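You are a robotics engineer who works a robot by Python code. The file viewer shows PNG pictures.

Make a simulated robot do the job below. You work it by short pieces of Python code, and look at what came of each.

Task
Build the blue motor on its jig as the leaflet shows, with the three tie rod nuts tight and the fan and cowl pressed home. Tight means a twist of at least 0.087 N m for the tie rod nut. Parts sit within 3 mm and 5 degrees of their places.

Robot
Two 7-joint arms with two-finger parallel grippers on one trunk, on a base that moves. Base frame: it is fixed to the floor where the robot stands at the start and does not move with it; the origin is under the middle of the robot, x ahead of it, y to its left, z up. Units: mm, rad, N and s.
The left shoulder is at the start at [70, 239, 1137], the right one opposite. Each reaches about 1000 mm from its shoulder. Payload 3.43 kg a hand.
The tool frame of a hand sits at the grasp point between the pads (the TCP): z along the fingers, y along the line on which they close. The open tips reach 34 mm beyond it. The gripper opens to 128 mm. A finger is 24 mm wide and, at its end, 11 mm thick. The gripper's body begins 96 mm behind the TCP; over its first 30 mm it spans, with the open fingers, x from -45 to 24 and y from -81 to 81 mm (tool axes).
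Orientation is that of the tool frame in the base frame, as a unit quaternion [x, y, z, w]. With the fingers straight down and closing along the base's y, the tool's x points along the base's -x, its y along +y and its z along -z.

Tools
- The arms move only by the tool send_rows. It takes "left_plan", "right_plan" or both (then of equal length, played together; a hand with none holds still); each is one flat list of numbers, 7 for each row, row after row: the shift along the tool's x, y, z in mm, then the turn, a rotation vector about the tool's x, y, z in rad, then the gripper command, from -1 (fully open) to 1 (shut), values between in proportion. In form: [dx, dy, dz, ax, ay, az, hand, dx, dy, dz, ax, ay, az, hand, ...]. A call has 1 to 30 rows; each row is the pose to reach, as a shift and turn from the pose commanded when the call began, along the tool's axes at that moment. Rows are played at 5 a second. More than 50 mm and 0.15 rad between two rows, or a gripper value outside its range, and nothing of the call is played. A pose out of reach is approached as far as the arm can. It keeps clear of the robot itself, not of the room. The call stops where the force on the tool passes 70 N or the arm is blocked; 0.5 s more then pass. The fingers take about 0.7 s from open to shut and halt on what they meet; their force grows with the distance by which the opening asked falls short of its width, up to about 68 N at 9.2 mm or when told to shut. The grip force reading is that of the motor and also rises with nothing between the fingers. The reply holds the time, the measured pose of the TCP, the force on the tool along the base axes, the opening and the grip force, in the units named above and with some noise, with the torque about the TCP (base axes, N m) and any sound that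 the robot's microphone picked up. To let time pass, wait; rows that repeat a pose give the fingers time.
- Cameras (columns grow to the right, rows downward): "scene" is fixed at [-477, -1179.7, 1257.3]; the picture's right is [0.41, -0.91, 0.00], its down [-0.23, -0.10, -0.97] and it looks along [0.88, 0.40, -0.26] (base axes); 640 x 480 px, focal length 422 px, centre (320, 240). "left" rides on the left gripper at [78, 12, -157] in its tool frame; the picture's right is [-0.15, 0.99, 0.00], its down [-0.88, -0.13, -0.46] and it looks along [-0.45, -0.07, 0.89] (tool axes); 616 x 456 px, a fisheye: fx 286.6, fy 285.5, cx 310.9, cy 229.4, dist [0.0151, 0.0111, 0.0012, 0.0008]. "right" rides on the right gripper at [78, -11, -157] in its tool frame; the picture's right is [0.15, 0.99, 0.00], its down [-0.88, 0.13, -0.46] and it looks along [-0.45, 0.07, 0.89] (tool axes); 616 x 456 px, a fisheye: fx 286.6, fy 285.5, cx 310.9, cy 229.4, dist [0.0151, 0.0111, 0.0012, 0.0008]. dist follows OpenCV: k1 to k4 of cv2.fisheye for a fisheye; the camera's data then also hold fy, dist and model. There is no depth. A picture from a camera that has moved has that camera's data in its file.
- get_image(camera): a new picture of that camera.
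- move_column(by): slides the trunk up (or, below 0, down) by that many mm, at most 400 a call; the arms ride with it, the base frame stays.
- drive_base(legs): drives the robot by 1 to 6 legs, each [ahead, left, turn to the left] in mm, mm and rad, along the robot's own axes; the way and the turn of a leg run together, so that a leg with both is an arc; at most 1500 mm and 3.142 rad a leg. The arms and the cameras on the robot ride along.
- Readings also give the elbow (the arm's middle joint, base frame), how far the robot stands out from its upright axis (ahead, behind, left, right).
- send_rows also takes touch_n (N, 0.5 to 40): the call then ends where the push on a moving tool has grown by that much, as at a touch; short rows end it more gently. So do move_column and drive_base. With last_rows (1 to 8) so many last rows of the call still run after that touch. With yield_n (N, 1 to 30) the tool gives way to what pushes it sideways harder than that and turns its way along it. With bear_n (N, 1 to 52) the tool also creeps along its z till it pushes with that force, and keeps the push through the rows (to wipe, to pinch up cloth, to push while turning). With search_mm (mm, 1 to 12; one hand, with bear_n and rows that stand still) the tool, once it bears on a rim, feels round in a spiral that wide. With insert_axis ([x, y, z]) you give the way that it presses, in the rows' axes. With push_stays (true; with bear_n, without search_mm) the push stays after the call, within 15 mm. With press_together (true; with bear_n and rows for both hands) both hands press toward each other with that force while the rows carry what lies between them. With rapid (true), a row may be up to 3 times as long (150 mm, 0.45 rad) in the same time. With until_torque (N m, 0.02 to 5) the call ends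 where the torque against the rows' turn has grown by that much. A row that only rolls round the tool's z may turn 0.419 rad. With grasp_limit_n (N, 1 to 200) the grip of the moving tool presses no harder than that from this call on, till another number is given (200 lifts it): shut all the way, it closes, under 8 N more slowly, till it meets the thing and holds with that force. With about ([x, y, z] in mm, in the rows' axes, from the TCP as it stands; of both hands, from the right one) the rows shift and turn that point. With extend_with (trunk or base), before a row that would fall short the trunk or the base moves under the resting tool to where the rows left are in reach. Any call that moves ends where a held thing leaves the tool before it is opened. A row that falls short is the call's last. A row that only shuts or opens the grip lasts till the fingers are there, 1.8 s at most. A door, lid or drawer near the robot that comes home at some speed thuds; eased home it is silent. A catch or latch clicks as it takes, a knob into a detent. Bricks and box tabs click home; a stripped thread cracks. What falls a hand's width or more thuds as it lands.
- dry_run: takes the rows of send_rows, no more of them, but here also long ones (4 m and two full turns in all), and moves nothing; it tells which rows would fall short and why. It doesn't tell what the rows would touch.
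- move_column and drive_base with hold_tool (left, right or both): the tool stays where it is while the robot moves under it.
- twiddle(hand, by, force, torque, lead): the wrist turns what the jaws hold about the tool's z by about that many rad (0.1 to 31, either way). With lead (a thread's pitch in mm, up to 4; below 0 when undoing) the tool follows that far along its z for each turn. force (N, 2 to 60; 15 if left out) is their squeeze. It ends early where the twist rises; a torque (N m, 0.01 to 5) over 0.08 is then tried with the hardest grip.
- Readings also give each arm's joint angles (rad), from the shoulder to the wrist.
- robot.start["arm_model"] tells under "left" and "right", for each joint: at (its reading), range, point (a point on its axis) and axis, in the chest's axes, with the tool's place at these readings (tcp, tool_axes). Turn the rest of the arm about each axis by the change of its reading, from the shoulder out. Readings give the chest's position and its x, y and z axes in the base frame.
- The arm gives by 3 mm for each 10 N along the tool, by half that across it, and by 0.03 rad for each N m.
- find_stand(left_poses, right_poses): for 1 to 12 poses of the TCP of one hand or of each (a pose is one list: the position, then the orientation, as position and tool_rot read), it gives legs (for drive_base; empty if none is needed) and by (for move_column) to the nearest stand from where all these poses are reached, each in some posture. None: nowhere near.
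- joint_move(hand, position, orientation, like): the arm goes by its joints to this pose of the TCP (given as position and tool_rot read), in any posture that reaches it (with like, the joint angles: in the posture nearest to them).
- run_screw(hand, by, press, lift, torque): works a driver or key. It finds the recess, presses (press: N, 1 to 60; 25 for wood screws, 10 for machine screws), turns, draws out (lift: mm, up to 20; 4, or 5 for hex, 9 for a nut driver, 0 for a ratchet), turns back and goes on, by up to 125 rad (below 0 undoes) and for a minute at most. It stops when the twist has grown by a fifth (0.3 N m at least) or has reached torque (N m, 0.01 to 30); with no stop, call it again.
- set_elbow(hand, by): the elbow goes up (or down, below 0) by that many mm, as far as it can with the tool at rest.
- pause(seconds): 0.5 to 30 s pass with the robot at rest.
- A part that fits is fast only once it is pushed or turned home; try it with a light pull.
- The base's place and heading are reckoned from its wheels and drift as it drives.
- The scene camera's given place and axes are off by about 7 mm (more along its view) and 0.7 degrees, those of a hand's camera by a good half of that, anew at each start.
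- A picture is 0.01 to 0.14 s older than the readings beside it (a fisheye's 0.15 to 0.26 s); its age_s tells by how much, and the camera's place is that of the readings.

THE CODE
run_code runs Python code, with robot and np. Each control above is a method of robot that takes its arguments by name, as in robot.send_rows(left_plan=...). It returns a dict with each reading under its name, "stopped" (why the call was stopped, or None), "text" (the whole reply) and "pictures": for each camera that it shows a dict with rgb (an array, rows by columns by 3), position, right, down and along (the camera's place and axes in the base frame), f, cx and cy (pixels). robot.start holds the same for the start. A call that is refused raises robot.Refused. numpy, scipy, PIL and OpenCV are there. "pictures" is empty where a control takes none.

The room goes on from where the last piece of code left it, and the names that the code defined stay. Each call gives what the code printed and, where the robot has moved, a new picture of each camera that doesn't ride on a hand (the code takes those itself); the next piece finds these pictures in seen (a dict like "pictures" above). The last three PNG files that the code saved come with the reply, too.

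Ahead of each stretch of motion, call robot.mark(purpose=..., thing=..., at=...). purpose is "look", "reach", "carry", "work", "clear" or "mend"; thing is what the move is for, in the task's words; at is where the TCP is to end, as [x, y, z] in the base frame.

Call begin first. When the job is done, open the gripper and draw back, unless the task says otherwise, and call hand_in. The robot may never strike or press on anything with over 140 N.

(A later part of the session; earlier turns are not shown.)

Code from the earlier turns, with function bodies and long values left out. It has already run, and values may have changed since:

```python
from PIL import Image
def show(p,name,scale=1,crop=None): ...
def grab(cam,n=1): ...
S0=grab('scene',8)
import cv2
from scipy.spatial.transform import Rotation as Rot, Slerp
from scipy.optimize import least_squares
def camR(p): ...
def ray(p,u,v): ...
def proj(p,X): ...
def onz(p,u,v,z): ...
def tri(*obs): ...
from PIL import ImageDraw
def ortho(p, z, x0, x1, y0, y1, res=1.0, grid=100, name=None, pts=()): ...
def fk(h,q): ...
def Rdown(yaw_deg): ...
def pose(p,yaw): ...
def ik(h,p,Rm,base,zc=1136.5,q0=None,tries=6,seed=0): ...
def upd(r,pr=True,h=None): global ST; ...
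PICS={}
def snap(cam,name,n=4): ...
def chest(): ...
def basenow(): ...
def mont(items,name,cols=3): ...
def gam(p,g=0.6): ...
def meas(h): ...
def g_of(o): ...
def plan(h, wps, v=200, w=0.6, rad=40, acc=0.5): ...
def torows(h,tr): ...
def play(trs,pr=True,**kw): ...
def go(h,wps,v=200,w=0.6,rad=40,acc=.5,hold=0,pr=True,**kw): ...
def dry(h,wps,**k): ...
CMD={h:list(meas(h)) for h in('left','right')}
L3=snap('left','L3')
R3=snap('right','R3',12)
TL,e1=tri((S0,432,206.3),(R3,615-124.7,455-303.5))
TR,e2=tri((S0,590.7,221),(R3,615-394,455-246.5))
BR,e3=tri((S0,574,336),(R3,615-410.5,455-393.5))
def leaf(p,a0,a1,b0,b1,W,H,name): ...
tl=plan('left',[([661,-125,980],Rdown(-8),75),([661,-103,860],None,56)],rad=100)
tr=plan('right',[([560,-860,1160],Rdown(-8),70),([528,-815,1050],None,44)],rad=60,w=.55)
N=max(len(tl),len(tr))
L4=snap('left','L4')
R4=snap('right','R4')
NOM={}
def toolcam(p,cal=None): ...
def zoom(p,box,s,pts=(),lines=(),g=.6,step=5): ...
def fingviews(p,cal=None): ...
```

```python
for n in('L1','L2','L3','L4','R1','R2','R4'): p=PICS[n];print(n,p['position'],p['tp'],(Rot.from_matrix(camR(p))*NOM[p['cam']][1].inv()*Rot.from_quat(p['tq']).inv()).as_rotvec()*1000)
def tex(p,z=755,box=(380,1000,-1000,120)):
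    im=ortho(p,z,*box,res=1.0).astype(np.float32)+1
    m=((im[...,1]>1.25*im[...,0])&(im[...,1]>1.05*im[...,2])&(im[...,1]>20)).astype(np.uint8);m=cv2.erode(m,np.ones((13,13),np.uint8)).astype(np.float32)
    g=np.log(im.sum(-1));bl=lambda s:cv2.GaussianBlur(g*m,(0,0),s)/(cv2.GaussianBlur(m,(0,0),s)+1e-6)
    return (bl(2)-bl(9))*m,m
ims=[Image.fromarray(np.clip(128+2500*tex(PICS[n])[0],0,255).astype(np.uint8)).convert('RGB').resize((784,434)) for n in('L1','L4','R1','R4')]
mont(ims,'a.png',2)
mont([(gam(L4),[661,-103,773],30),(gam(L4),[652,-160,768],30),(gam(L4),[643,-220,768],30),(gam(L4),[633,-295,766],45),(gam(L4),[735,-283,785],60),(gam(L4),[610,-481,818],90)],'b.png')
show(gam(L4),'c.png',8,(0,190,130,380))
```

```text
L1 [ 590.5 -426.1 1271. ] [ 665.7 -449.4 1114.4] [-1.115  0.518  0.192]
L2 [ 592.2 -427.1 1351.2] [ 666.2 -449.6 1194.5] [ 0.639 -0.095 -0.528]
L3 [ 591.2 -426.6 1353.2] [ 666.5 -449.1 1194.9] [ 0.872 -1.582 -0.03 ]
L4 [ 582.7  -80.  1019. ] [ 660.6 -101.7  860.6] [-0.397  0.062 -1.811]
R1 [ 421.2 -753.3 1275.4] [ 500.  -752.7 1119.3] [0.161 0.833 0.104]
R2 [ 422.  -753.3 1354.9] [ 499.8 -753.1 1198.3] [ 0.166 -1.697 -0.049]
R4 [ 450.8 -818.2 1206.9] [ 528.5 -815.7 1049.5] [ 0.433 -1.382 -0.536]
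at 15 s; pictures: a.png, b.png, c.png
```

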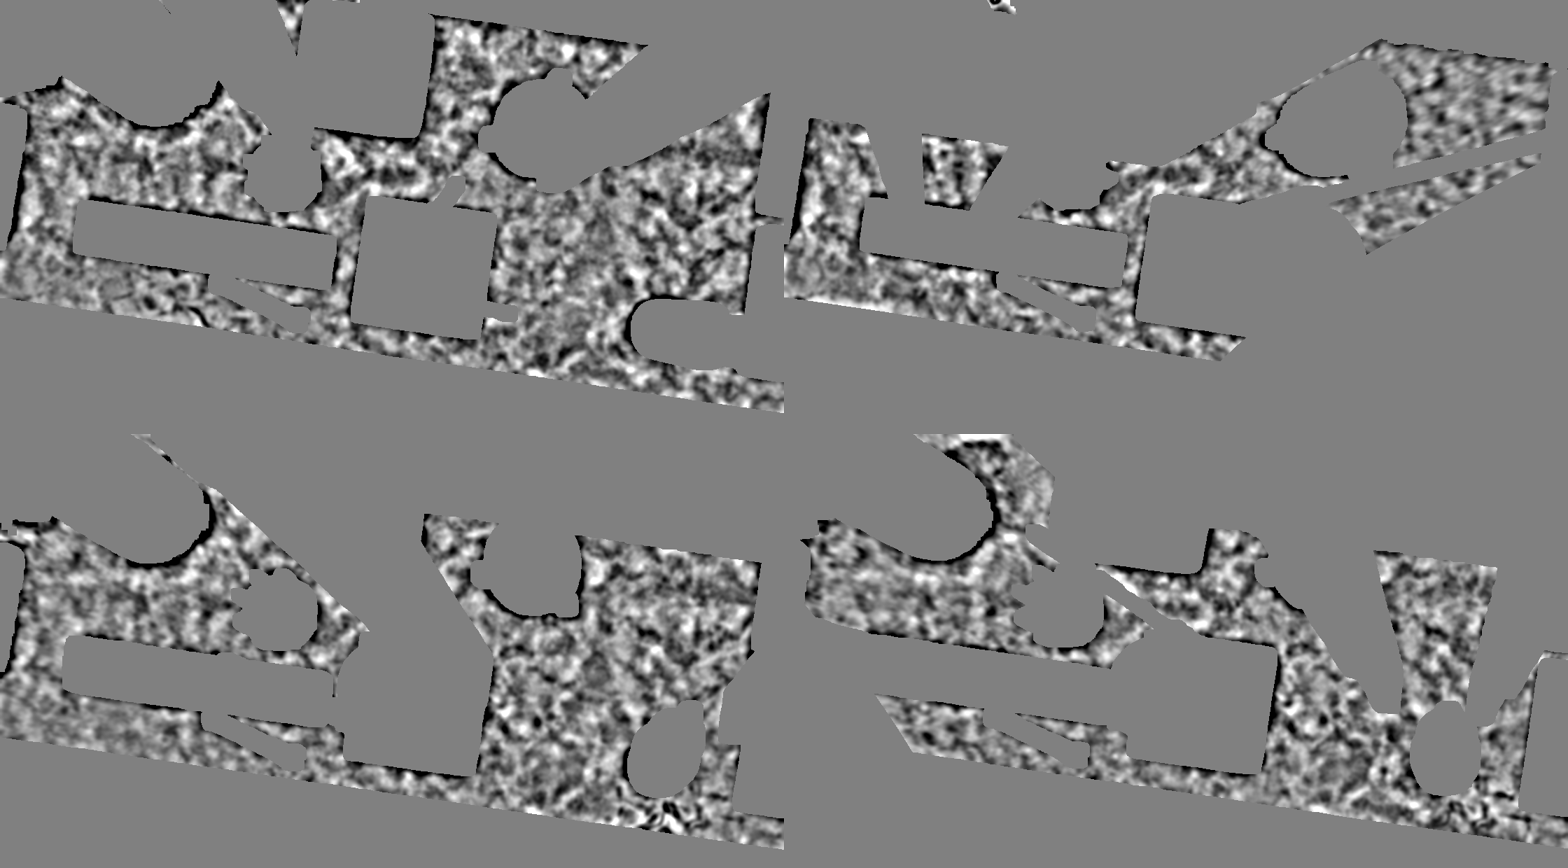

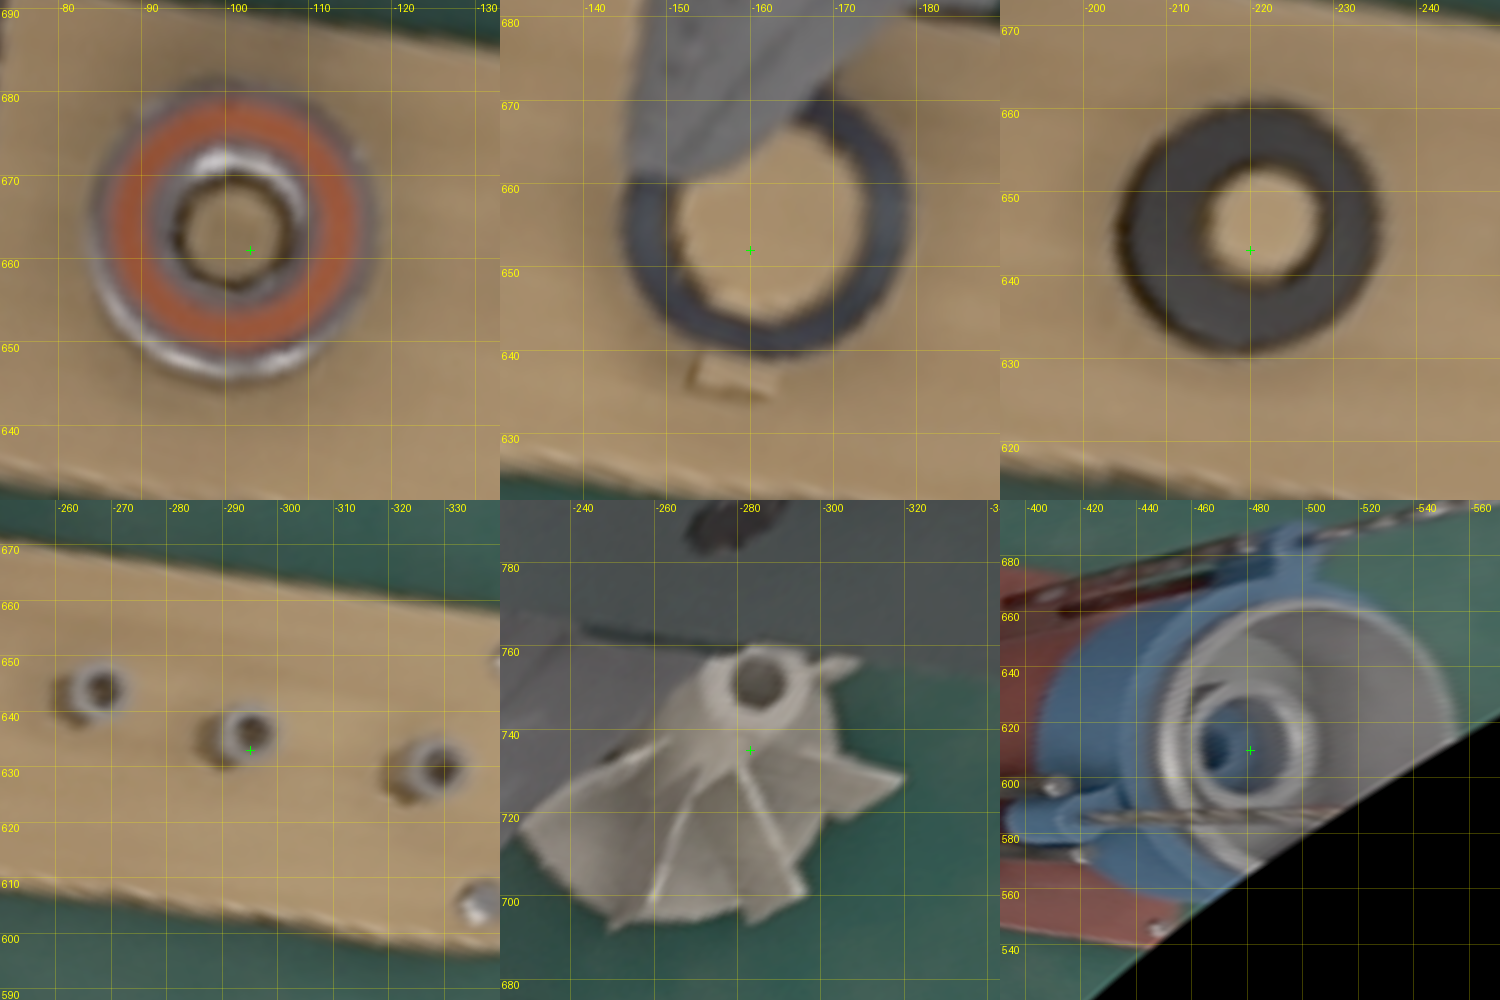

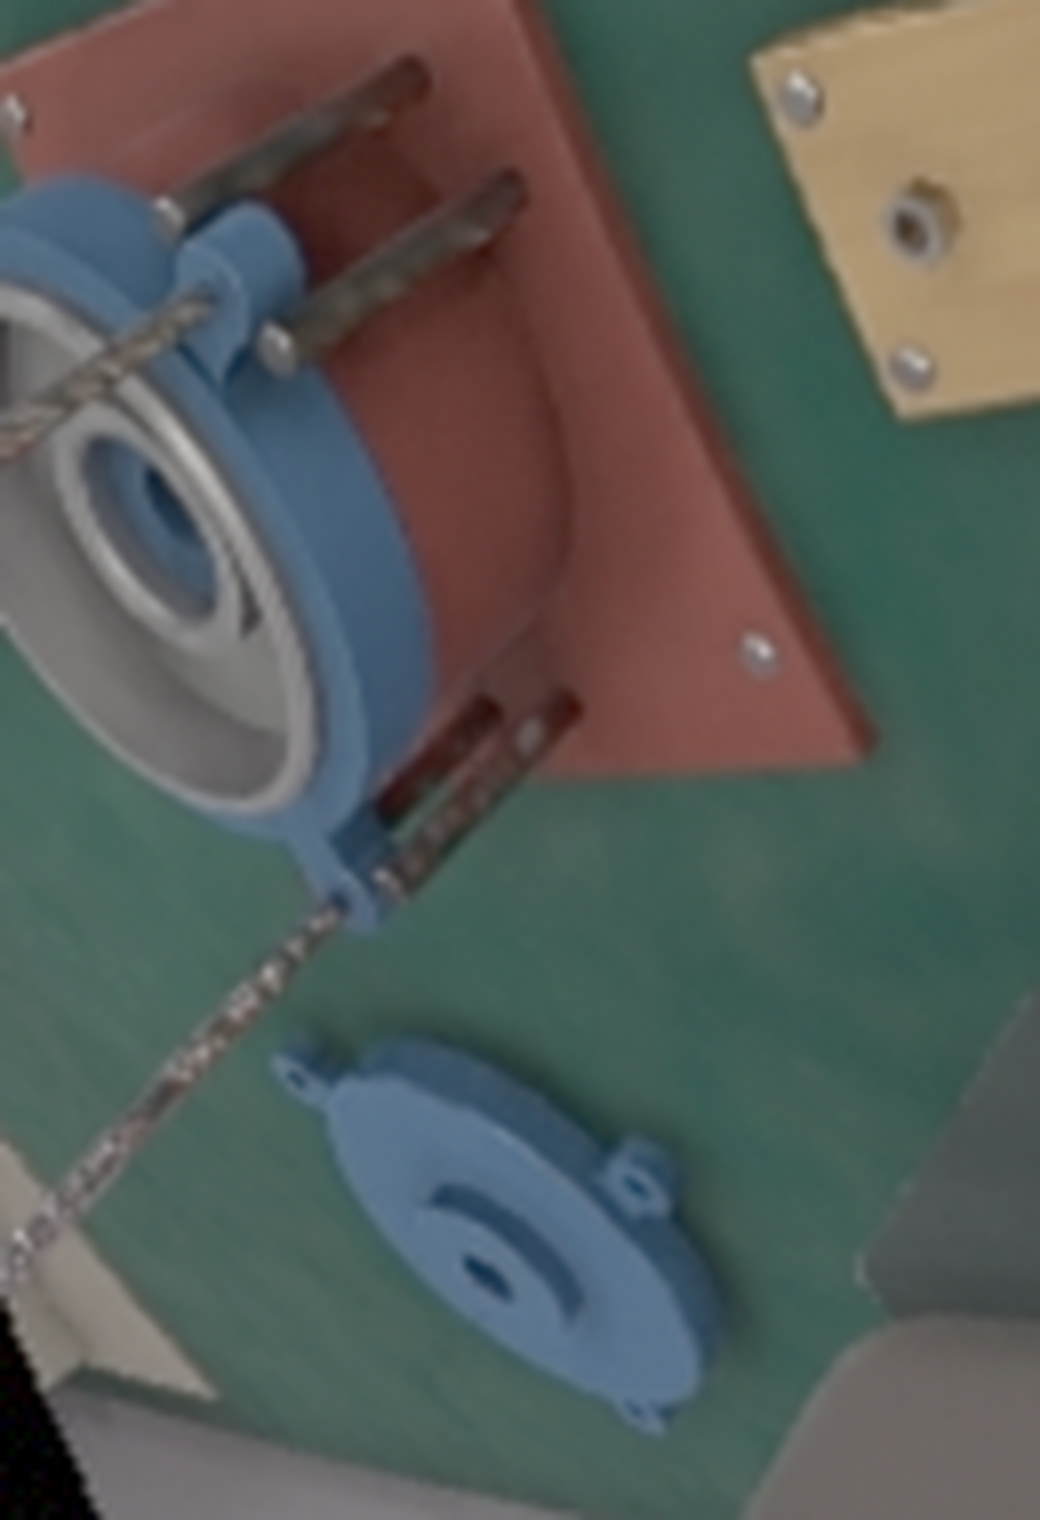

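```python
BOX=(380,1000,-1000,120);ZT=755.
def raysc(p,uv):
    uv=np.asarray(uv,float);x=(uv[...,0]-p['cx'])/p['f'];y=(uv[...,1]-p['cy'])/p['fy'];td=np.maximum(np.hypot(x,y),1e-9);k=p['dist'];t=td.copy()
    for _ in range(6): t=t-(t*(1+k[0]*t**2+k[1]*t**4+k[2]*t**6+k[3]*t**8)-td)/(1+3*k[0]*t**2+5*k[1]*t**4+7*k[2]*t**6+9*k[3]*t**8)
    return np.stack([np.sin(t)*x/td,np.sin(t)*y/td,np.cos(t)],-1)
CAL={h:NOM[h] for h in NOM};TP={}
def rawpose(n):
    p=PICS[n];return p['tp'],Rot.concatenate([Rot.from_quat(p['tq']),Rot.from_matrix(camR(p))*NOM[p['cam']][1].inv()]).mean()
def C(n,g=1):
    p=dict(PICS[n]);t,Rt=TP.get(n) or rawpose(n);tc,Rc=CAL[p['cam']]
    p['position']=t+Rt.apply(tc);p['right'],p['down'],p['along']=(Rt*Rc).as_matrix().T
    return gam(p,g) if g!=1 else p
def match(a,b,TX,sr=14,hw=24,step=36,thr=.72):
    (A_,ma,pa),(B_,mb,pb)=TX[a],TX[b];out=[]
    for r in range(hw+sr,A_.shape[0]-hw-sr,step):
        for c in range(hw+sr,A_.shape[1]-hw-sr,step):
            mm=ma[r-hw:r+hw+1,c-hw:c+hw+1]*mb[r-hw:r+hw+1,c-hw:c+hw+1]
            if mm.mean()<.75: continue
            s=cv2.matchTemplate(np.clip(B_[r-hw-sr:r+hw+sr+1,c-hw-sr:c+hw+sr+1],-.05,.05),np.clip(A_[r-hw:r+hw+1,c-hw:c+hw+1],-.05,.05),cv2.TM_CCORR_NORMED,mask=mm)
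            s=np.nan_to_num(s);i,j=np.unravel_index(s.argmax(),s.shape)
            if s[i,j]<thr or min(i,j)<1 or max(i,j)>2*sr-1: continue
            di=.5*(s[i-1,j]-s[i+1,j])/(s[i-1,j]-2*s[i,j]+s[i+1,j]);dj=.5*(s[i,j-1]-s[i,j+1])/(s[i,j-1]-2*s[i,j]+s[i,j+1])
            out.append([BOX[1]-r,BOX[3]-c,ZT,BOX[1]-(r+i+di-sr),BOX[3]-(c+j+dj-sr),ZT])
    if len(out)<3: return None
    out=np.array(out);return raysc(pa,proj(pa,out[:,:3])),raysc(pb,proj(pb,out[:,3:]))
FO={'left':[([12,-63.9,34],(223.3,203.5)),([-12,-63.9,34],(231,231.3)),([12,63.9,34],(396.5,179)),([-12,63.9,34],(397,209.3)),([12,-28.6,34],(268.7,196.5)),([-12,-28.6,34],(275.2,225)),([12,28.6,34],(348.4,185)),([-12,28.6,34],(351.5,215.5))],
    'right':[([12,-63.9,34],(227.7,174.5)),([-12,-63.9,34],(227.2,204.3)),([12,63.9,34],(401.8,199.1)),([-12,63.9,34],(394.1,226.5)),([12,-22.65,34],(283.9,181)),([-12,-22.65,34],(281.8,211.3)),([12,22.65,34],(348.4,190.2)),([-12,22.65,34],(343,219.5))]}
MT={}
def BA(names,fixcal=False,verbose=True):
    global ZT
    raw={n:rawpose(n) for n in names};ix={n:i for i,n in enumerate(names)};pairs=[(k,v) for k,v in MT.items() if v is not None and k[0] in ix and k[1] in ix]
    rawM={n:raw[n][1].as_matrix() for n in names};NM={h:NOM[h][1].as_matrix() for h in NOM}
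    fr={h:raysc(PICS[h[0].upper()+'1'],np.array([u for _,u in FO[h]])) for h in FO};fX={h:np.array([X for X,_ in FO[h]],float) for h in FO}
    def unpack(x):
        Rm=Rot.from_rotvec(np.r_[[x[3:6],x[9:12],[0,0,x[15]]],x[19:].reshape(-1,6)[:,3:]]*1e-3).as_matrix()
        cal={h:(NOM[h][0]+x[6*i:6*i+3],Rm[i]@NM[h]) for i,h in enumerate(('left','right'))};tp={}
        for n in names:
            d=x[19+6*ix[n]:25+6*ix[n]];t=raw[n][0]+d[:3];Rt=Rm[3+ix[n]]@rawM[n]
            if n in('L0','R0'): t=Rm[2]@t+[x[13],x[14],0];Rt=Rm[2]@Rt
            if PICS[n]['cam']=='right': t=t+x[16:19]
            tp[n]=(t,Rt)
        return cal,tp
    def res(x,rep=False):
        cal,tp=unpack(x);z=755+x[12];cam={n:(tp[n][0]+tp[n][1]@cal[PICS[n]['cam']][0],tp[n][1]@cal[PICS[n]['cam']][1]) for n in names};out=[]
        for (a,b_),(da,db) in pairs:
            wa=da@cam[a][1].T;wb=db@cam[b_][1].T;sa=(z-cam[a][0][2])/wa[:,2:];sb=(z-cam[b_][0][2])/wb[:,2:]
            e=(cam[a][0]+wa*sa-cam[b_][0]-wb*sb)[:,:2]/(np.hypot(sa/wa[:,2:],sb/wb[:,2:])/286*.3)
            out.append((e/(1+(e**2).sum(1,keepdims=True)/4)**.35).ravel())
        o=np.concatenate(out);fo=[]
        for h in FO:
            d=(fX[h]-cal[h][0])@cal[h][1];d/=np.linalg.norm(d,axis=1,keepdims=True);fo.append(((d-fr[h])[:,:2]*286/.4).ravel())
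        fo=np.concatenate(fo)
        if rep: print('tex rms',o.std(),len(o),'finger px',fo.std()*.4)
        return np.r_[o,fo,x[:12]/np.tile([3,3,3,6,6,6],2),x[13:16]/10,x[16:19]/.5,x[19:]/np.tile([.4,.4,.4,1.2,1.2,1.2],len(names))]
    s=least_squares(res,np.zeros(19+6*len(names)),max_nfev=15);x=s.x;res(x,True);sd=np.sqrt(np.diag(np.linalg.inv(s.jac.T@s.jac)))
    cal,tp=unpack(x);ZT=755+x[12]
    for h in cal: CAL[h]=(cal[h][0],Rot.from_matrix(cal[h][1]))
    for n in names: TP[n]=(tp[n][0],Rot.from_matrix(tp[n][1]))
    print('L',x[:6],sd[:6]);print('R',x[6:12],sd[6:12]);print('ZT',ZT,sd[12],'drive',x[13:16],'arm',x[16:19])
    if verbose:
        for n in names: print(n,x[19+6*ix[n]:25+6*ix[n]])
import itertools,time
names=['L0','L1','L2','L4','R0','R1','R2','R4'];t0=time.time()
for it in range(2):
    TX={n:tex(C(n),ZT)+(C(n),) for n in names}
    for a,b_ in itertools.combinations(names,2): MT[(a,b_)]=match(a,b_,TX,sr=14 if it==0 else 5)
    print({k:len(v[0]) for k,v in MT.items() if v is not None});BA(names);print(time.time()-t0)
```

```text
{('L0', 'L1'): 96, ('L0', 'L2'): 97, ('L0', 'L4'): 41, ('L0', 'R0'): 58, ('L0', 'R1'): 88, ('L0', 'R2'): 96, ('L0', 'R4'): 46, ('L1', 'L2'): 148, ('L1', 'L4'): 30, ('L1', 'R0'): 66, ('L1', 'R1'): 91, ('L1', 'R2'): 101, ('L1', 'R4'): 60, ('L2', 'L4'): 31, ('L2', 'R0'): 63, ('L2', 'R1'): 84, ('L2', 'R2'): 94, ('L2', 'R4'): 59, ('L4', 'R0'): 10, ('L4', 'R1'): 26, ('L4', 'R2'): 26, ('L4', 'R4'): 12, ('R0', 'R1'): 53, ('R0', 'R2'): 57, ('R0', 'R4'): 40, ('R1', 'R2'): 128, ('R1', 'R4'): 74, ('R2', 'R4'): 71}
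tex rms 0.4444102447859571 3692 finger px 0.3917930502226876
L [ 0.842  0.441 -0.704 -0.188 -4.929  1.718] [0.249 0.198 0.382 0.689 0.835 1.016]
R [-1.948 -0.787 -0.986  2.016 -8.267  4.031] [0.24  0.194 0.393 0.672 0.847 1.011]
ZT 754.7255511251092 0.573978980374 drive [ 1.651  6.516 -3.263] arm [-0.408 -0.195 -0.542]
L0 [ 0.056 -0.234  0.215 -1.371  0.828  0.309]
L1 [ 0.77  -0.278 -0.095  1.63  -0.885 -0.344]
L2 [-0.176  0.98   0.365  0.263 -0.796 -0.312]
L4 [-0.388 -0.342 -0.138 -0.609  0.424 -0.066]
R0 [-0.053  0.245  0.452 -1.39  -0.592  0.012]
R1 [-0.121 -1.044 -0.501  1.181  0.594 -1.829]
R2 [-0.108  0.28  -0.179 -0.218 -0.447  0.461]
R4 [ 0.02   0.394 -0.12   0.604  0.198  0.886]
2.9748518466949463
{('L0', 'L1'): 100, ('L0', 'L2'): 97, ('L0', 'L4'): 39, ('L0', 'R0'): 63, ('L0', 'R1'): 92, ('L0', 'R2'): 104, ('L0', 'R4'): 55, ('L1', 'L2'): 148, ('L1', 'L4'): 28, ('L1', 'R0'): 70, ('L1', 'R1'): 99, ('L1', 'R2'): 108, ('L1', 'R4'): 63, ('L2', 'L4'): 29, ('L2', 'R0'): 65, ('L2', 'R1'): 94, ('L2', 'R2'): 105, ('L2', 'R4'): 63, ('L4', 'R0'): 11, ('L4', 'R1'): 27, ('L4', 'R2'): 29, ('L4', 'R4'): 9, ('R0', 'R1'): 59, ('R0', 'R2'): 63, ('R0', 'R4'): 41, ('R1', 'R2'): 134, ('R1', 'R4'): 79, ('R2', 'R4'): 75}
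tex rms 0.4079496029719927 3898 finger px 0.3932078305468455
L [ 0.779  0.407 -0.726 -0.392 -4.633  1.795] [0.247 0.197 0.382 0.685 0.821 1.014]
R [-1.936 -0.767 -0.997  2.006 -8.265  4.351] [0.237 0.193 0.392 0.667 0.825 1.008]
ZT 754.5768921292707 0.5753866226103556 drive [ 1.725  6.692 -3.232] arm [-0.483 -0.225 -0.561]
L0 [ 0.073 -0.195  0.188 -1.681  0.9    0.218]
L1 [ 0.824 -0.237 -0.073  1.441 -0.972 -0.372]
L2 [-0.111  0.968  0.379  0.173 -0.911 -0.486]
L4 [-0.477 -0.392 -0.136  0.002  0.508  0.184]
R0 [-0.07   0.205  0.552 -1.262 -0.548  0.11 ]
R1 [-0.14  -1.083 -0.641  1.264  0.546 -1.919]
R2 [-0.099  0.352 -0.157 -0.338 -0.391  0.372]
R4 [-0.001  0.382 -0.113  0.532  0.177  0.865]
5.573323965072632
at 15 s; pictures: none, as the robot has not moved
```

```python
from scipy.ndimage import map_coordinates,gaussian_filter1d
CH=dict(lum=lambda a:a.sum(-1)/3,red=lambda a:a[...,0]-.5*(a[...,1]+a[...,2]),blue=lambda a:a[...,2]-a[...,0],R=lambda a:a[...,0],bg=lambda a:a[...,2]-a[...,1],B=lambda a:a[...,2])
def edges(p,c,r,pol,ch='lum',w=2.5,ang=None):
    im=CH[ch](p['rgb'].astype(float));an=np.radians(np.arange(0,360,4) if ang is None else np.asarray(ang));rs=r+np.linspace(-w,w,41)
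    X=np.stack([c[0]+np.cos(an)[:,None]*rs,c[1]+np.sin(an)[:,None]*rs,np.full((len(an),len(rs)),float(c[2]))],-1);uv=proj(p,X)
    v=map_coordinates(im,[uv[...,1],uv[...,0]],order=3,mode='nearest');g=gaussian_filter1d(v,1.5,axis=1,order=1,mode='nearest');g=g*pol if pol else np.abs(g)
    k=g.argmax(1);s=g.max(1);ok=(k>1)&(k<39)&(s>.3*np.median(s));return uv[np.arange(len(an)),k][ok]
def circ(ps,c,r,pol,ch='lum',w=2.5,ang=None,fixz=False,fixr=False,side=0,pr=True):
    ps=[C(p) if isinstance(p,str) else p for p in ps];x=np.r_[c,r].astype(float);x0=x.copy()
    for it in range(3):
        E=[]
        for p in ps:
            an=ang
            if side:
                d=x[:2]-p['position'][:2];an=np.degrees(np.arctan2(d[1],d[0]))+(0 if side>0 else 180)+np.arange(-85,86,3)
                if np.linalg.norm(d)<x[3] and side>0: an=None
            E.append(raysc(p,edges(p,x[:3],x[3],pol,ch,w if it<2 else w*.7,an))@camR(p).T)
        def f(x): return np.r_[np.concatenate([np.linalg.norm((p['position']+d*((x[2]-p['position'][2])/d[:,2:]))[:,:2]-x[:2],axis=1)-x[3] for p,d in zip(ps,E)]),(x[2]-x0[2])*(1e3 if fixz else .01),(x[3]-x0[3])*(1e3 if fixr else 0)]
        s=least_squares(f,x,loss='soft_l1',f_scale=.25);x=s.x
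    if pr: print('circle',x,'mad %.2f'%np.median(np.abs(s.fun)),len(s.fun))
    return x
B1=circ(['L0','L1','L4','R1'],[662,-101,775],15,-1,'red');B2=circ(['L0','L1','L4','R1'],[671,-42,775],15,-1,'red')
circ(['L4'],B1[:3],17.5,1,'red',w=1.5,fixz=True)
print('pocket');circ(['L1','L2'],[610,-482,818],18,1,'lum',fixz=True);circ(['L1','L2'],[610,-482,808],8,1,'lum',fixz=True)
print('spigot');circ(['L0','L1','L2','R1','R2','R4'],[610,-482,826],50,-1,'R',side=1,w=3)
mont([(C(n,.6),[610,-482,818],80,[(610,-482,17.5),(610,-482,23)]) for n in('L0','L1','L4','R0','R1','R4')],'a.png')
```

```text
circle [ 664.723 -100.307  775.01    14.712] mad 0.18 339
circle [675.313 -40.815 775.036  14.763] mad 0.23 343
circle [ 664.496 -100.29   775.01    17.827] mad 0.16 92
pocket
circle [ 612.595 -482.188  818.      18.124] mad 0.19 182
circle [ 612.893 -482.449  808.       7.615] mad 0.17 182
spigot
circle [ 613.032 -482.548  828.719   48.514] mad 0.28 340
at 15 s; pictures: a.png
```

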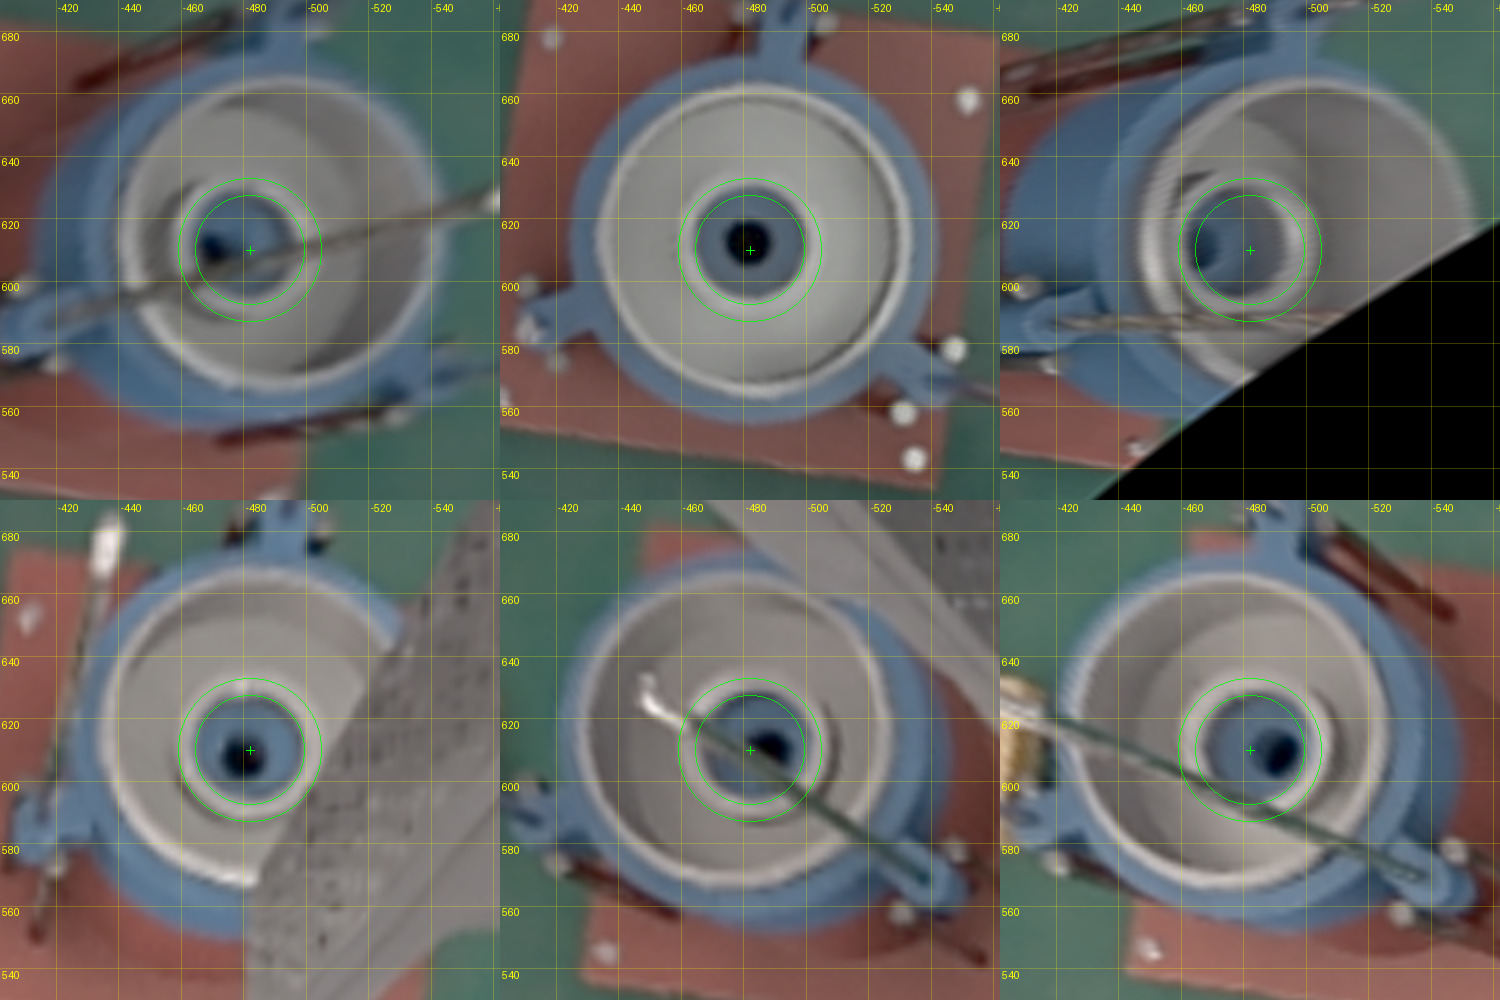

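```python
J=np.array([612.9,-482.4]);YW=-8.5
def sync(h,n=None): CMD[h]=list(TP[n]) if n else list(meas(h))
def grip(h,o,n=1,**kw): return play({h:[(CMD[h][0],CMD[h][1],o)]*n},**kw)
def mark(purpose,thing,at): robot.mark(purpose=purpose,thing=thing,at=[float(x) for x in at])
sync('left','L4')
mark('reach','lower bearing',[664.6,-100.3,803.3])
go('left',[([664.6,-100.3,820],Rdown(YW),45),([664.6,-100.3,803.3],None,45)],v=90,rad=10)
snap('left','L5')
grip('left',0,grasp_limit_n=35)
snap('left','L6')
mont([(C('L5',.6),[664.6,-100.3,775],45),(C('L6',.6),[664.6,-100.3,775],45)],'a.png')
```

```text
time_s: 16.8 | left_position: [663.7, -99.7, 804.7] | left_tool_rot: [0.073, 0.997, -0.002, -0.001] | left_wrist_force: [-0.5, 1.0, 0.9] | left_ft_torque: [0.09, -0.04, 0.05] | left_opening: 45.0 | left_grip_force: 0.4 | left_joint angles: [1.29, 1.016, -1.716, 2.025, -1.88, 1.293, -2.077] | left joints allow a turn about the tool's z of: [0.873, -5.236]
left meas-cmd [-0.9  0.6  1.4] [-3.842  2.292  2.175]
time_s: 17.8 | left_position: [663.4, -100.1, 804.6] | left_tool_rot: [0.073, 0.997, -0.001, 0.0] | left_wrist_force: [0.2, 2.1, 1.9] | left_mean force: [0.12, 0.53, 2.13] | left_ft_torque: [-0.01, -0.02, 0.08] | left_opening: 33.9 | left_grip_force: 32.7 | left_joint angles: [1.29, 1.014, -1.716, 2.028, -1.885, 1.297, -2.07] | left joints allow a turn about the tool's z of: [0.873, -5.236]
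left meas-cmd [-1.2  0.2  1.3] [-1.995  0.148  2.175]
at 18 s; pictures: scene, a.png
```

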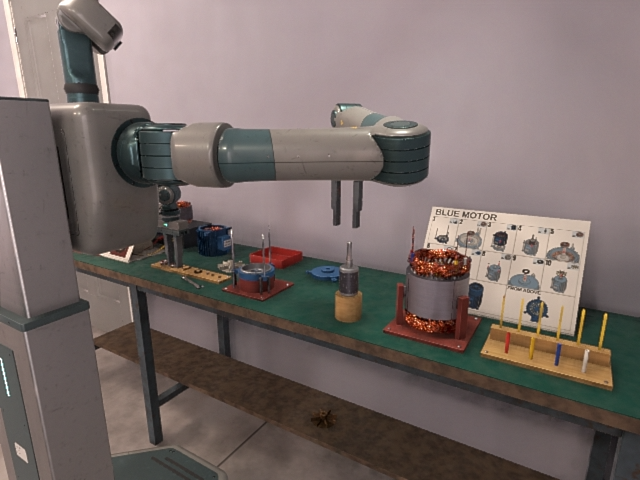

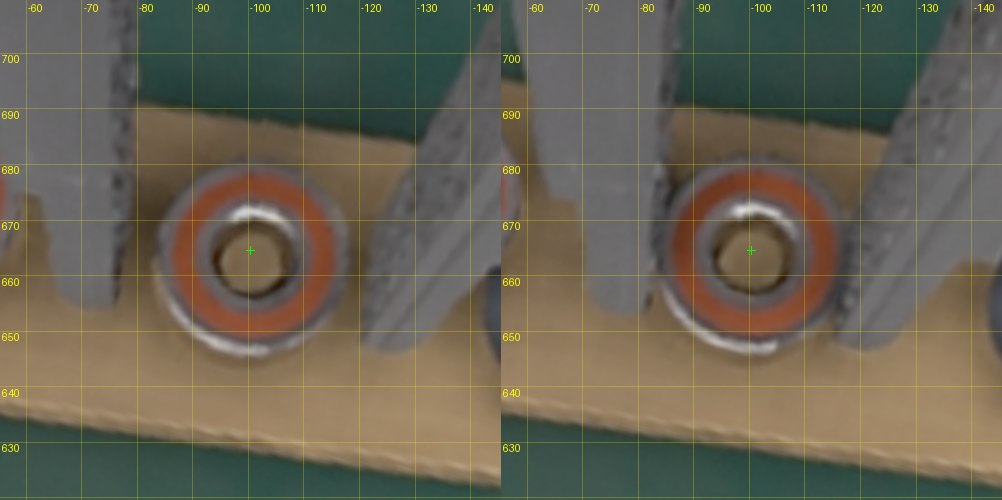

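```python
def inhand(n,z,r,pol,ch,c=(0,0),**k):
    return circ([toolcam(PICS[n],CAL)],[c[0],c[1],z],r,pol,ch,fixz=True,**k)
print(inhand('L6',29.6,14.7,-1,'red'))
mark('carry','lower bearing',[J[0],J[1],852])
go('left',[([662,-110,960],None),([J[0],J[1]+10,1060],Rdown(YW)),([J[0],J[1],975],None),([J[0],J[1],870],None)],rad=[80,45,30])
snap('left','L7');snap('right','R7')
hb=inhand('L7',29.6,14.7,-1,'red')
show(PICS['L7'],'a.png',2);show(PICS['R7'],'b.png',5,(400,110,616,330))
```

```text
circle [-0.873 -0.489 29.6   14.731] mad 0.08 92
[-0.873 -0.489 29.6   14.731]
time_s: 21.3 | left_position: [614.3, -464.1, 1037.1] | left_tool_rot: [0.073, 0.997, -0.002, 0.0] | left_wrist_force: [0.0, 0.0, -0.4] | left_ft_torque: [0.02, -0.01, 0.01] | left_opening: 8.4 | left_grip_force: 0.0 | left_joint angles: [1.682, 0.201, -1.538, 1.85, -1.456, 1.59, -1.487] | left joints allow a turn about the tool's z of: [1.396, -4.538] | heard: thud | stopped in row 15 (left hand): the held thing left the tool; the commanded pose is now the measured one
left meas-cmd [  1.4  18.3 167.1] [-3.99   0.297  2.175]
STOPPED stopped in row 15 (left hand): the held thing left the tool; the commanded pose is now the measured one
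circle [ 0.593 -0.157 29.6   16.491] mad 0.83 82
at 21 s; pictures: scene, a.png, b.png
```

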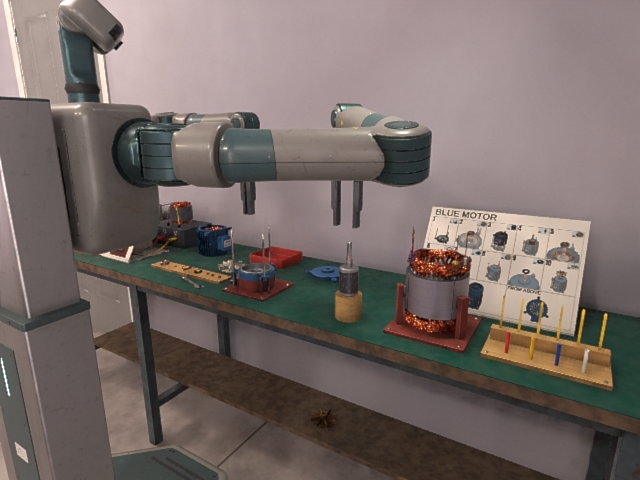

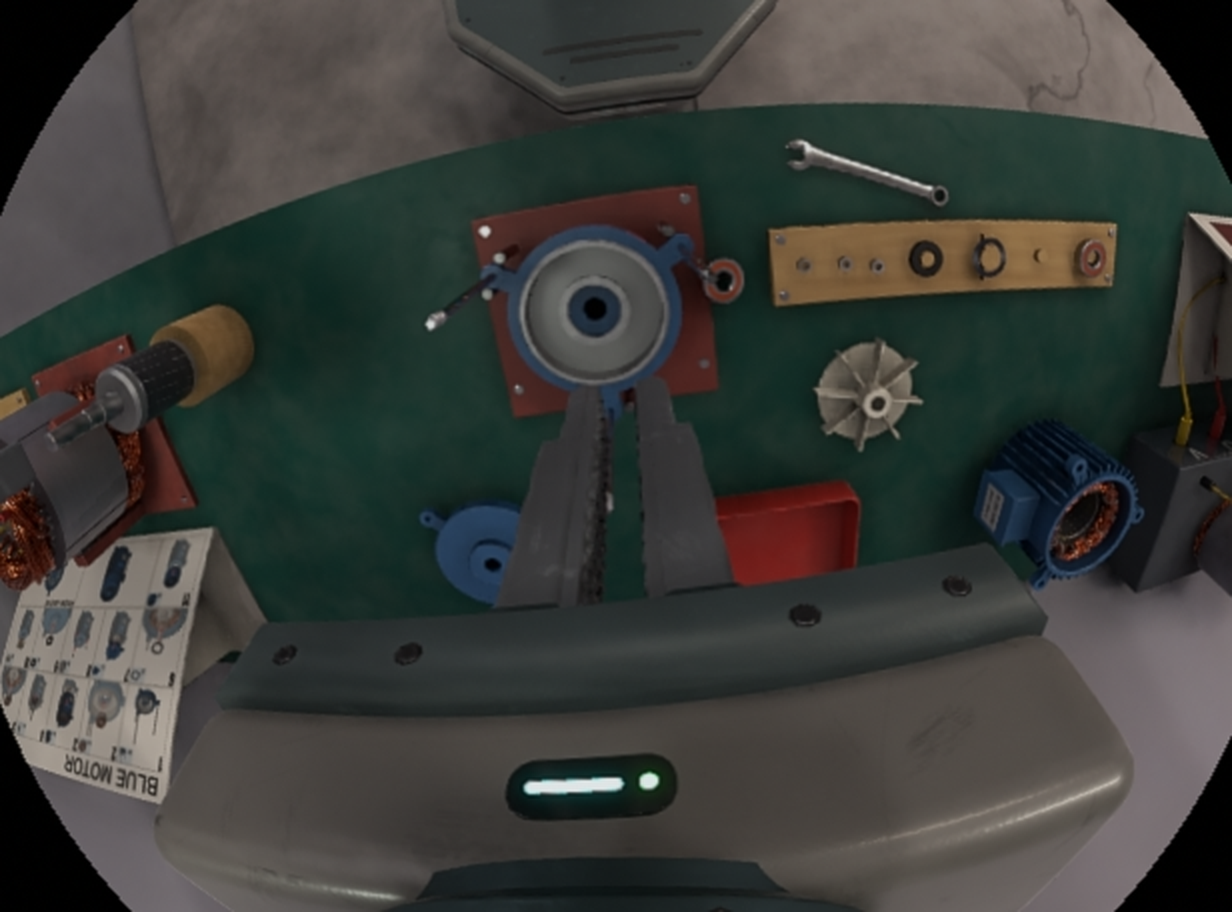

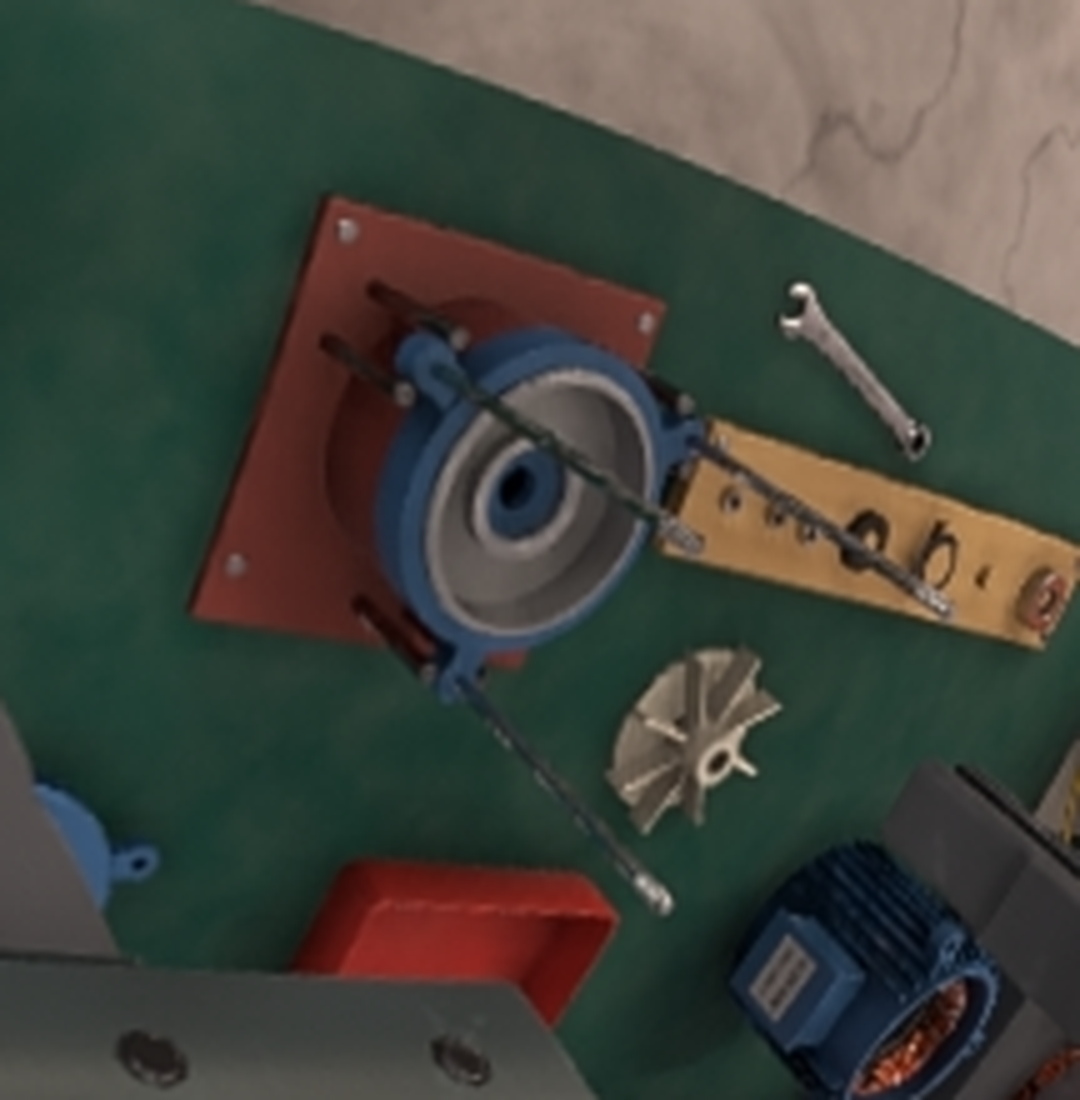

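```python
def reg(n,refs=('L1','L2','R2','L0','R1'),pr=True):
    # refine one picture's tool pose against the bench texture
    TP.pop(n,None);raw=rawpose(n);tc,Rc=CAL[PICS[n]['cam']]
    for k in refs:
        if k not in TXR: TXR[k]=tex(C(k),ZT)+(C(k),)
    TXR[n]=tex(C(n),ZT)+(C(n),);Xs=[];Ds=[]
    for k in refs:
        m=MT[(k,n)]=match(k,n,TXR,sr=6,step=30)
        if m is None: continue
        p=TXR[k][2];w=m[0]@camR(p).T;Xs.append(p['position']+w*(ZT-p['position'][2])/w[:,2:]);Ds.append(m[1])
    del TXR[n]
    if not Xs: TP[n]=raw;print('no matches');return
    X=np.concatenate(Xs);D=np.concatenate(Ds)
    def f(x):
        Rt=Rot.from_rotvec(x[3:]*1e-3)*raw[1];d=(Rt*Rc).inv().apply(X-raw[0]-x[:3]-Rt.apply(tc));d/=np.linalg.norm(d,axis=1,keepdims=True)
        e=(d-D)*286/.5;return np.r_[(e/(1+(e**2).sum(1,keepdims=True)/2)**.35).ravel(),x/[.4,.4,.4,1.2,1.2,1.2]]
    s=least_squares(f,np.zeros(6));x=s.x;TP[n]=(raw[0]+x[:3],Rot.from_rotvec(x[3:]*1e-3)*raw[1])
    if pr: print(n,'reg',len(X),x,'rms px %.2f'%(s.fun[:-6].std()*.5),'pos',TP[n][0],'tilt',TP[n][1].apply([0,0,1000])[:2],'yaw %.2f'%yawof(TP[n][1]))
def yawof(Rr):
    v=Rr.apply([-1,0,0]);return np.degrees(np.arctan2(v[1],v[0]))
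TXR={}
snap('left','L7',10);reg('L7');S=snap('scene','S7',8)
mont([(C('L7',.6),[605,-395,772],45),zoom(S,(205,260,255,310),10,step=10)],'a.png')
show(gam(PICS['L7']),'b.png',14,(320,100,400,170))
```

```text
L7 reg 793 [0.177 0.632 1.062 2.343 0.058 0.105] rms px 0.16 pos [ 614.477 -463.468 1038.162] tilt [-0.081 -0.133] yaw -8.42
at 21 s; pictures: a.png, b.png
```

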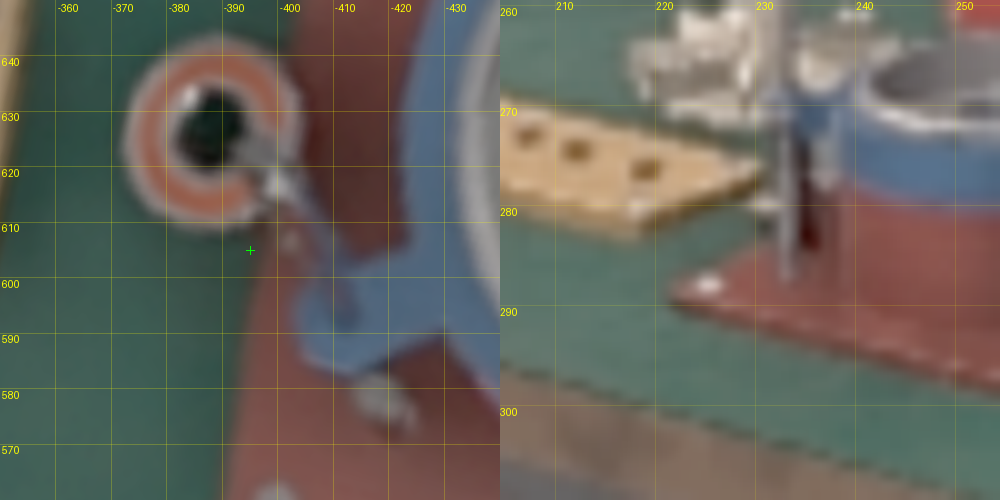

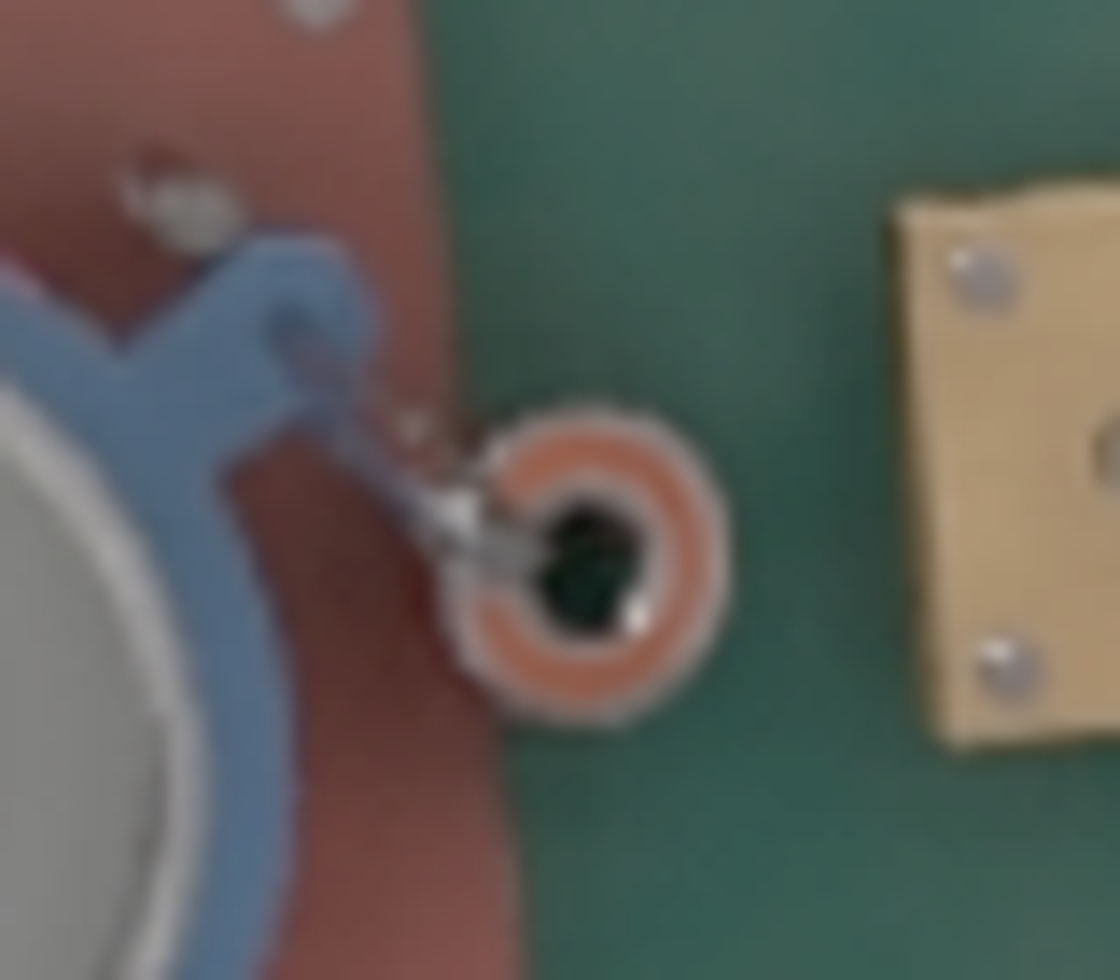

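```python
def ring3(ps,c,nrm,rings,ch='red',w=2.0,prior=None,pr=True):
    # tilted concentric circles of known radii: returns centre and normal
    ps=[C(p) if isinstance(p,str) else p for p in ps];sg=np.sign(nrm[2]);x=np.r_[c,np.array(nrm[:2])/nrm[2]].astype(float)
    def fr(x):
        n=np.r_[x[3:5],1];n/=np.linalg.norm(n);a=np.cross([0,1,0],n);a/=np.linalg.norm(a);return n,a,np.cross(n,a)
    for it in range(4):
        n,a,b_=fr(x);E=[]
        for p in ps:
            im=CH[ch](p['rgb'].astype(float))
            for r,pol in rings:
                an=np.radians(np.arange(0,360,4));rs=r+np.linspace(-w,w,41)
                uv=proj(p,x[:3]+(np.cos(an)[:,None,None]*a+np.sin(an)[:,None,None]*b_)*rs[None,:,None])
                g=pol*gaussian_filter1d(map_coordinates(im,[uv[...,1],uv[...,0]],order=3),1.5,axis=1,order=1,mode='nearest');k=g.argmax(1);s=g.max(1);ok=(k>1)&(k<39)&(s>.5*np.median(s))
                E.append((p,r,raysc(p,uv[np.arange(len(an)),k][ok])@camR(p).T))
        def f(x):
            n=fr(x)[0];o=np.concatenate([np.linalg.norm(p['position']+d*(((x[:3]-p['position'])@n)/(d@n))[:,None]-x[:3],axis=1)-r for p,r,d in E])
            return np.r_[o,prior(x,n)] if prior else o
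        s=least_squares(f,x,loss='soft_l1',f_scale=.2);x=s.x
    n=fr(x)[0]*sg
    if pr: print('ring',x[:3],n,'tilt %.1f'%np.degrees(np.arccos(abs(n[2]))),'mad %.2f'%np.median(np.abs(s.fun)))
    return x[:3],n
print(inhand('L6',29.6,10,1,'red'))
ontab=lambda x,n:[30*(x[2]-10.7*n[2]-17.5*np.sqrt(1-n[2]**2)-ZT)]
cB,nB=ring3(['L7'],[626,-388,771],[.045,.32,.945],[(14.73,-1),(10.3,1)],prior=ontab)
mont([(C(n,.6),[585,-415,956],20) for n in('L0','L1','L7','R0','R1','R4')],'a.png')
mont([(C(n,.6),[585,-415,820],30) for n in('L0','L1','L4','R0','R1','R4')],'b.png')
```

```text
circle [-1.002 -0.363 29.6   10.571] mad 0.08 92
[-1.002 -0.363 29.6   10.571]
ring [ 626.477 -387.576  769.883] [0.008 0.289 0.957] tilt 16.8 mad 0.33
at 21 s; pictures: a.png, b.png
```

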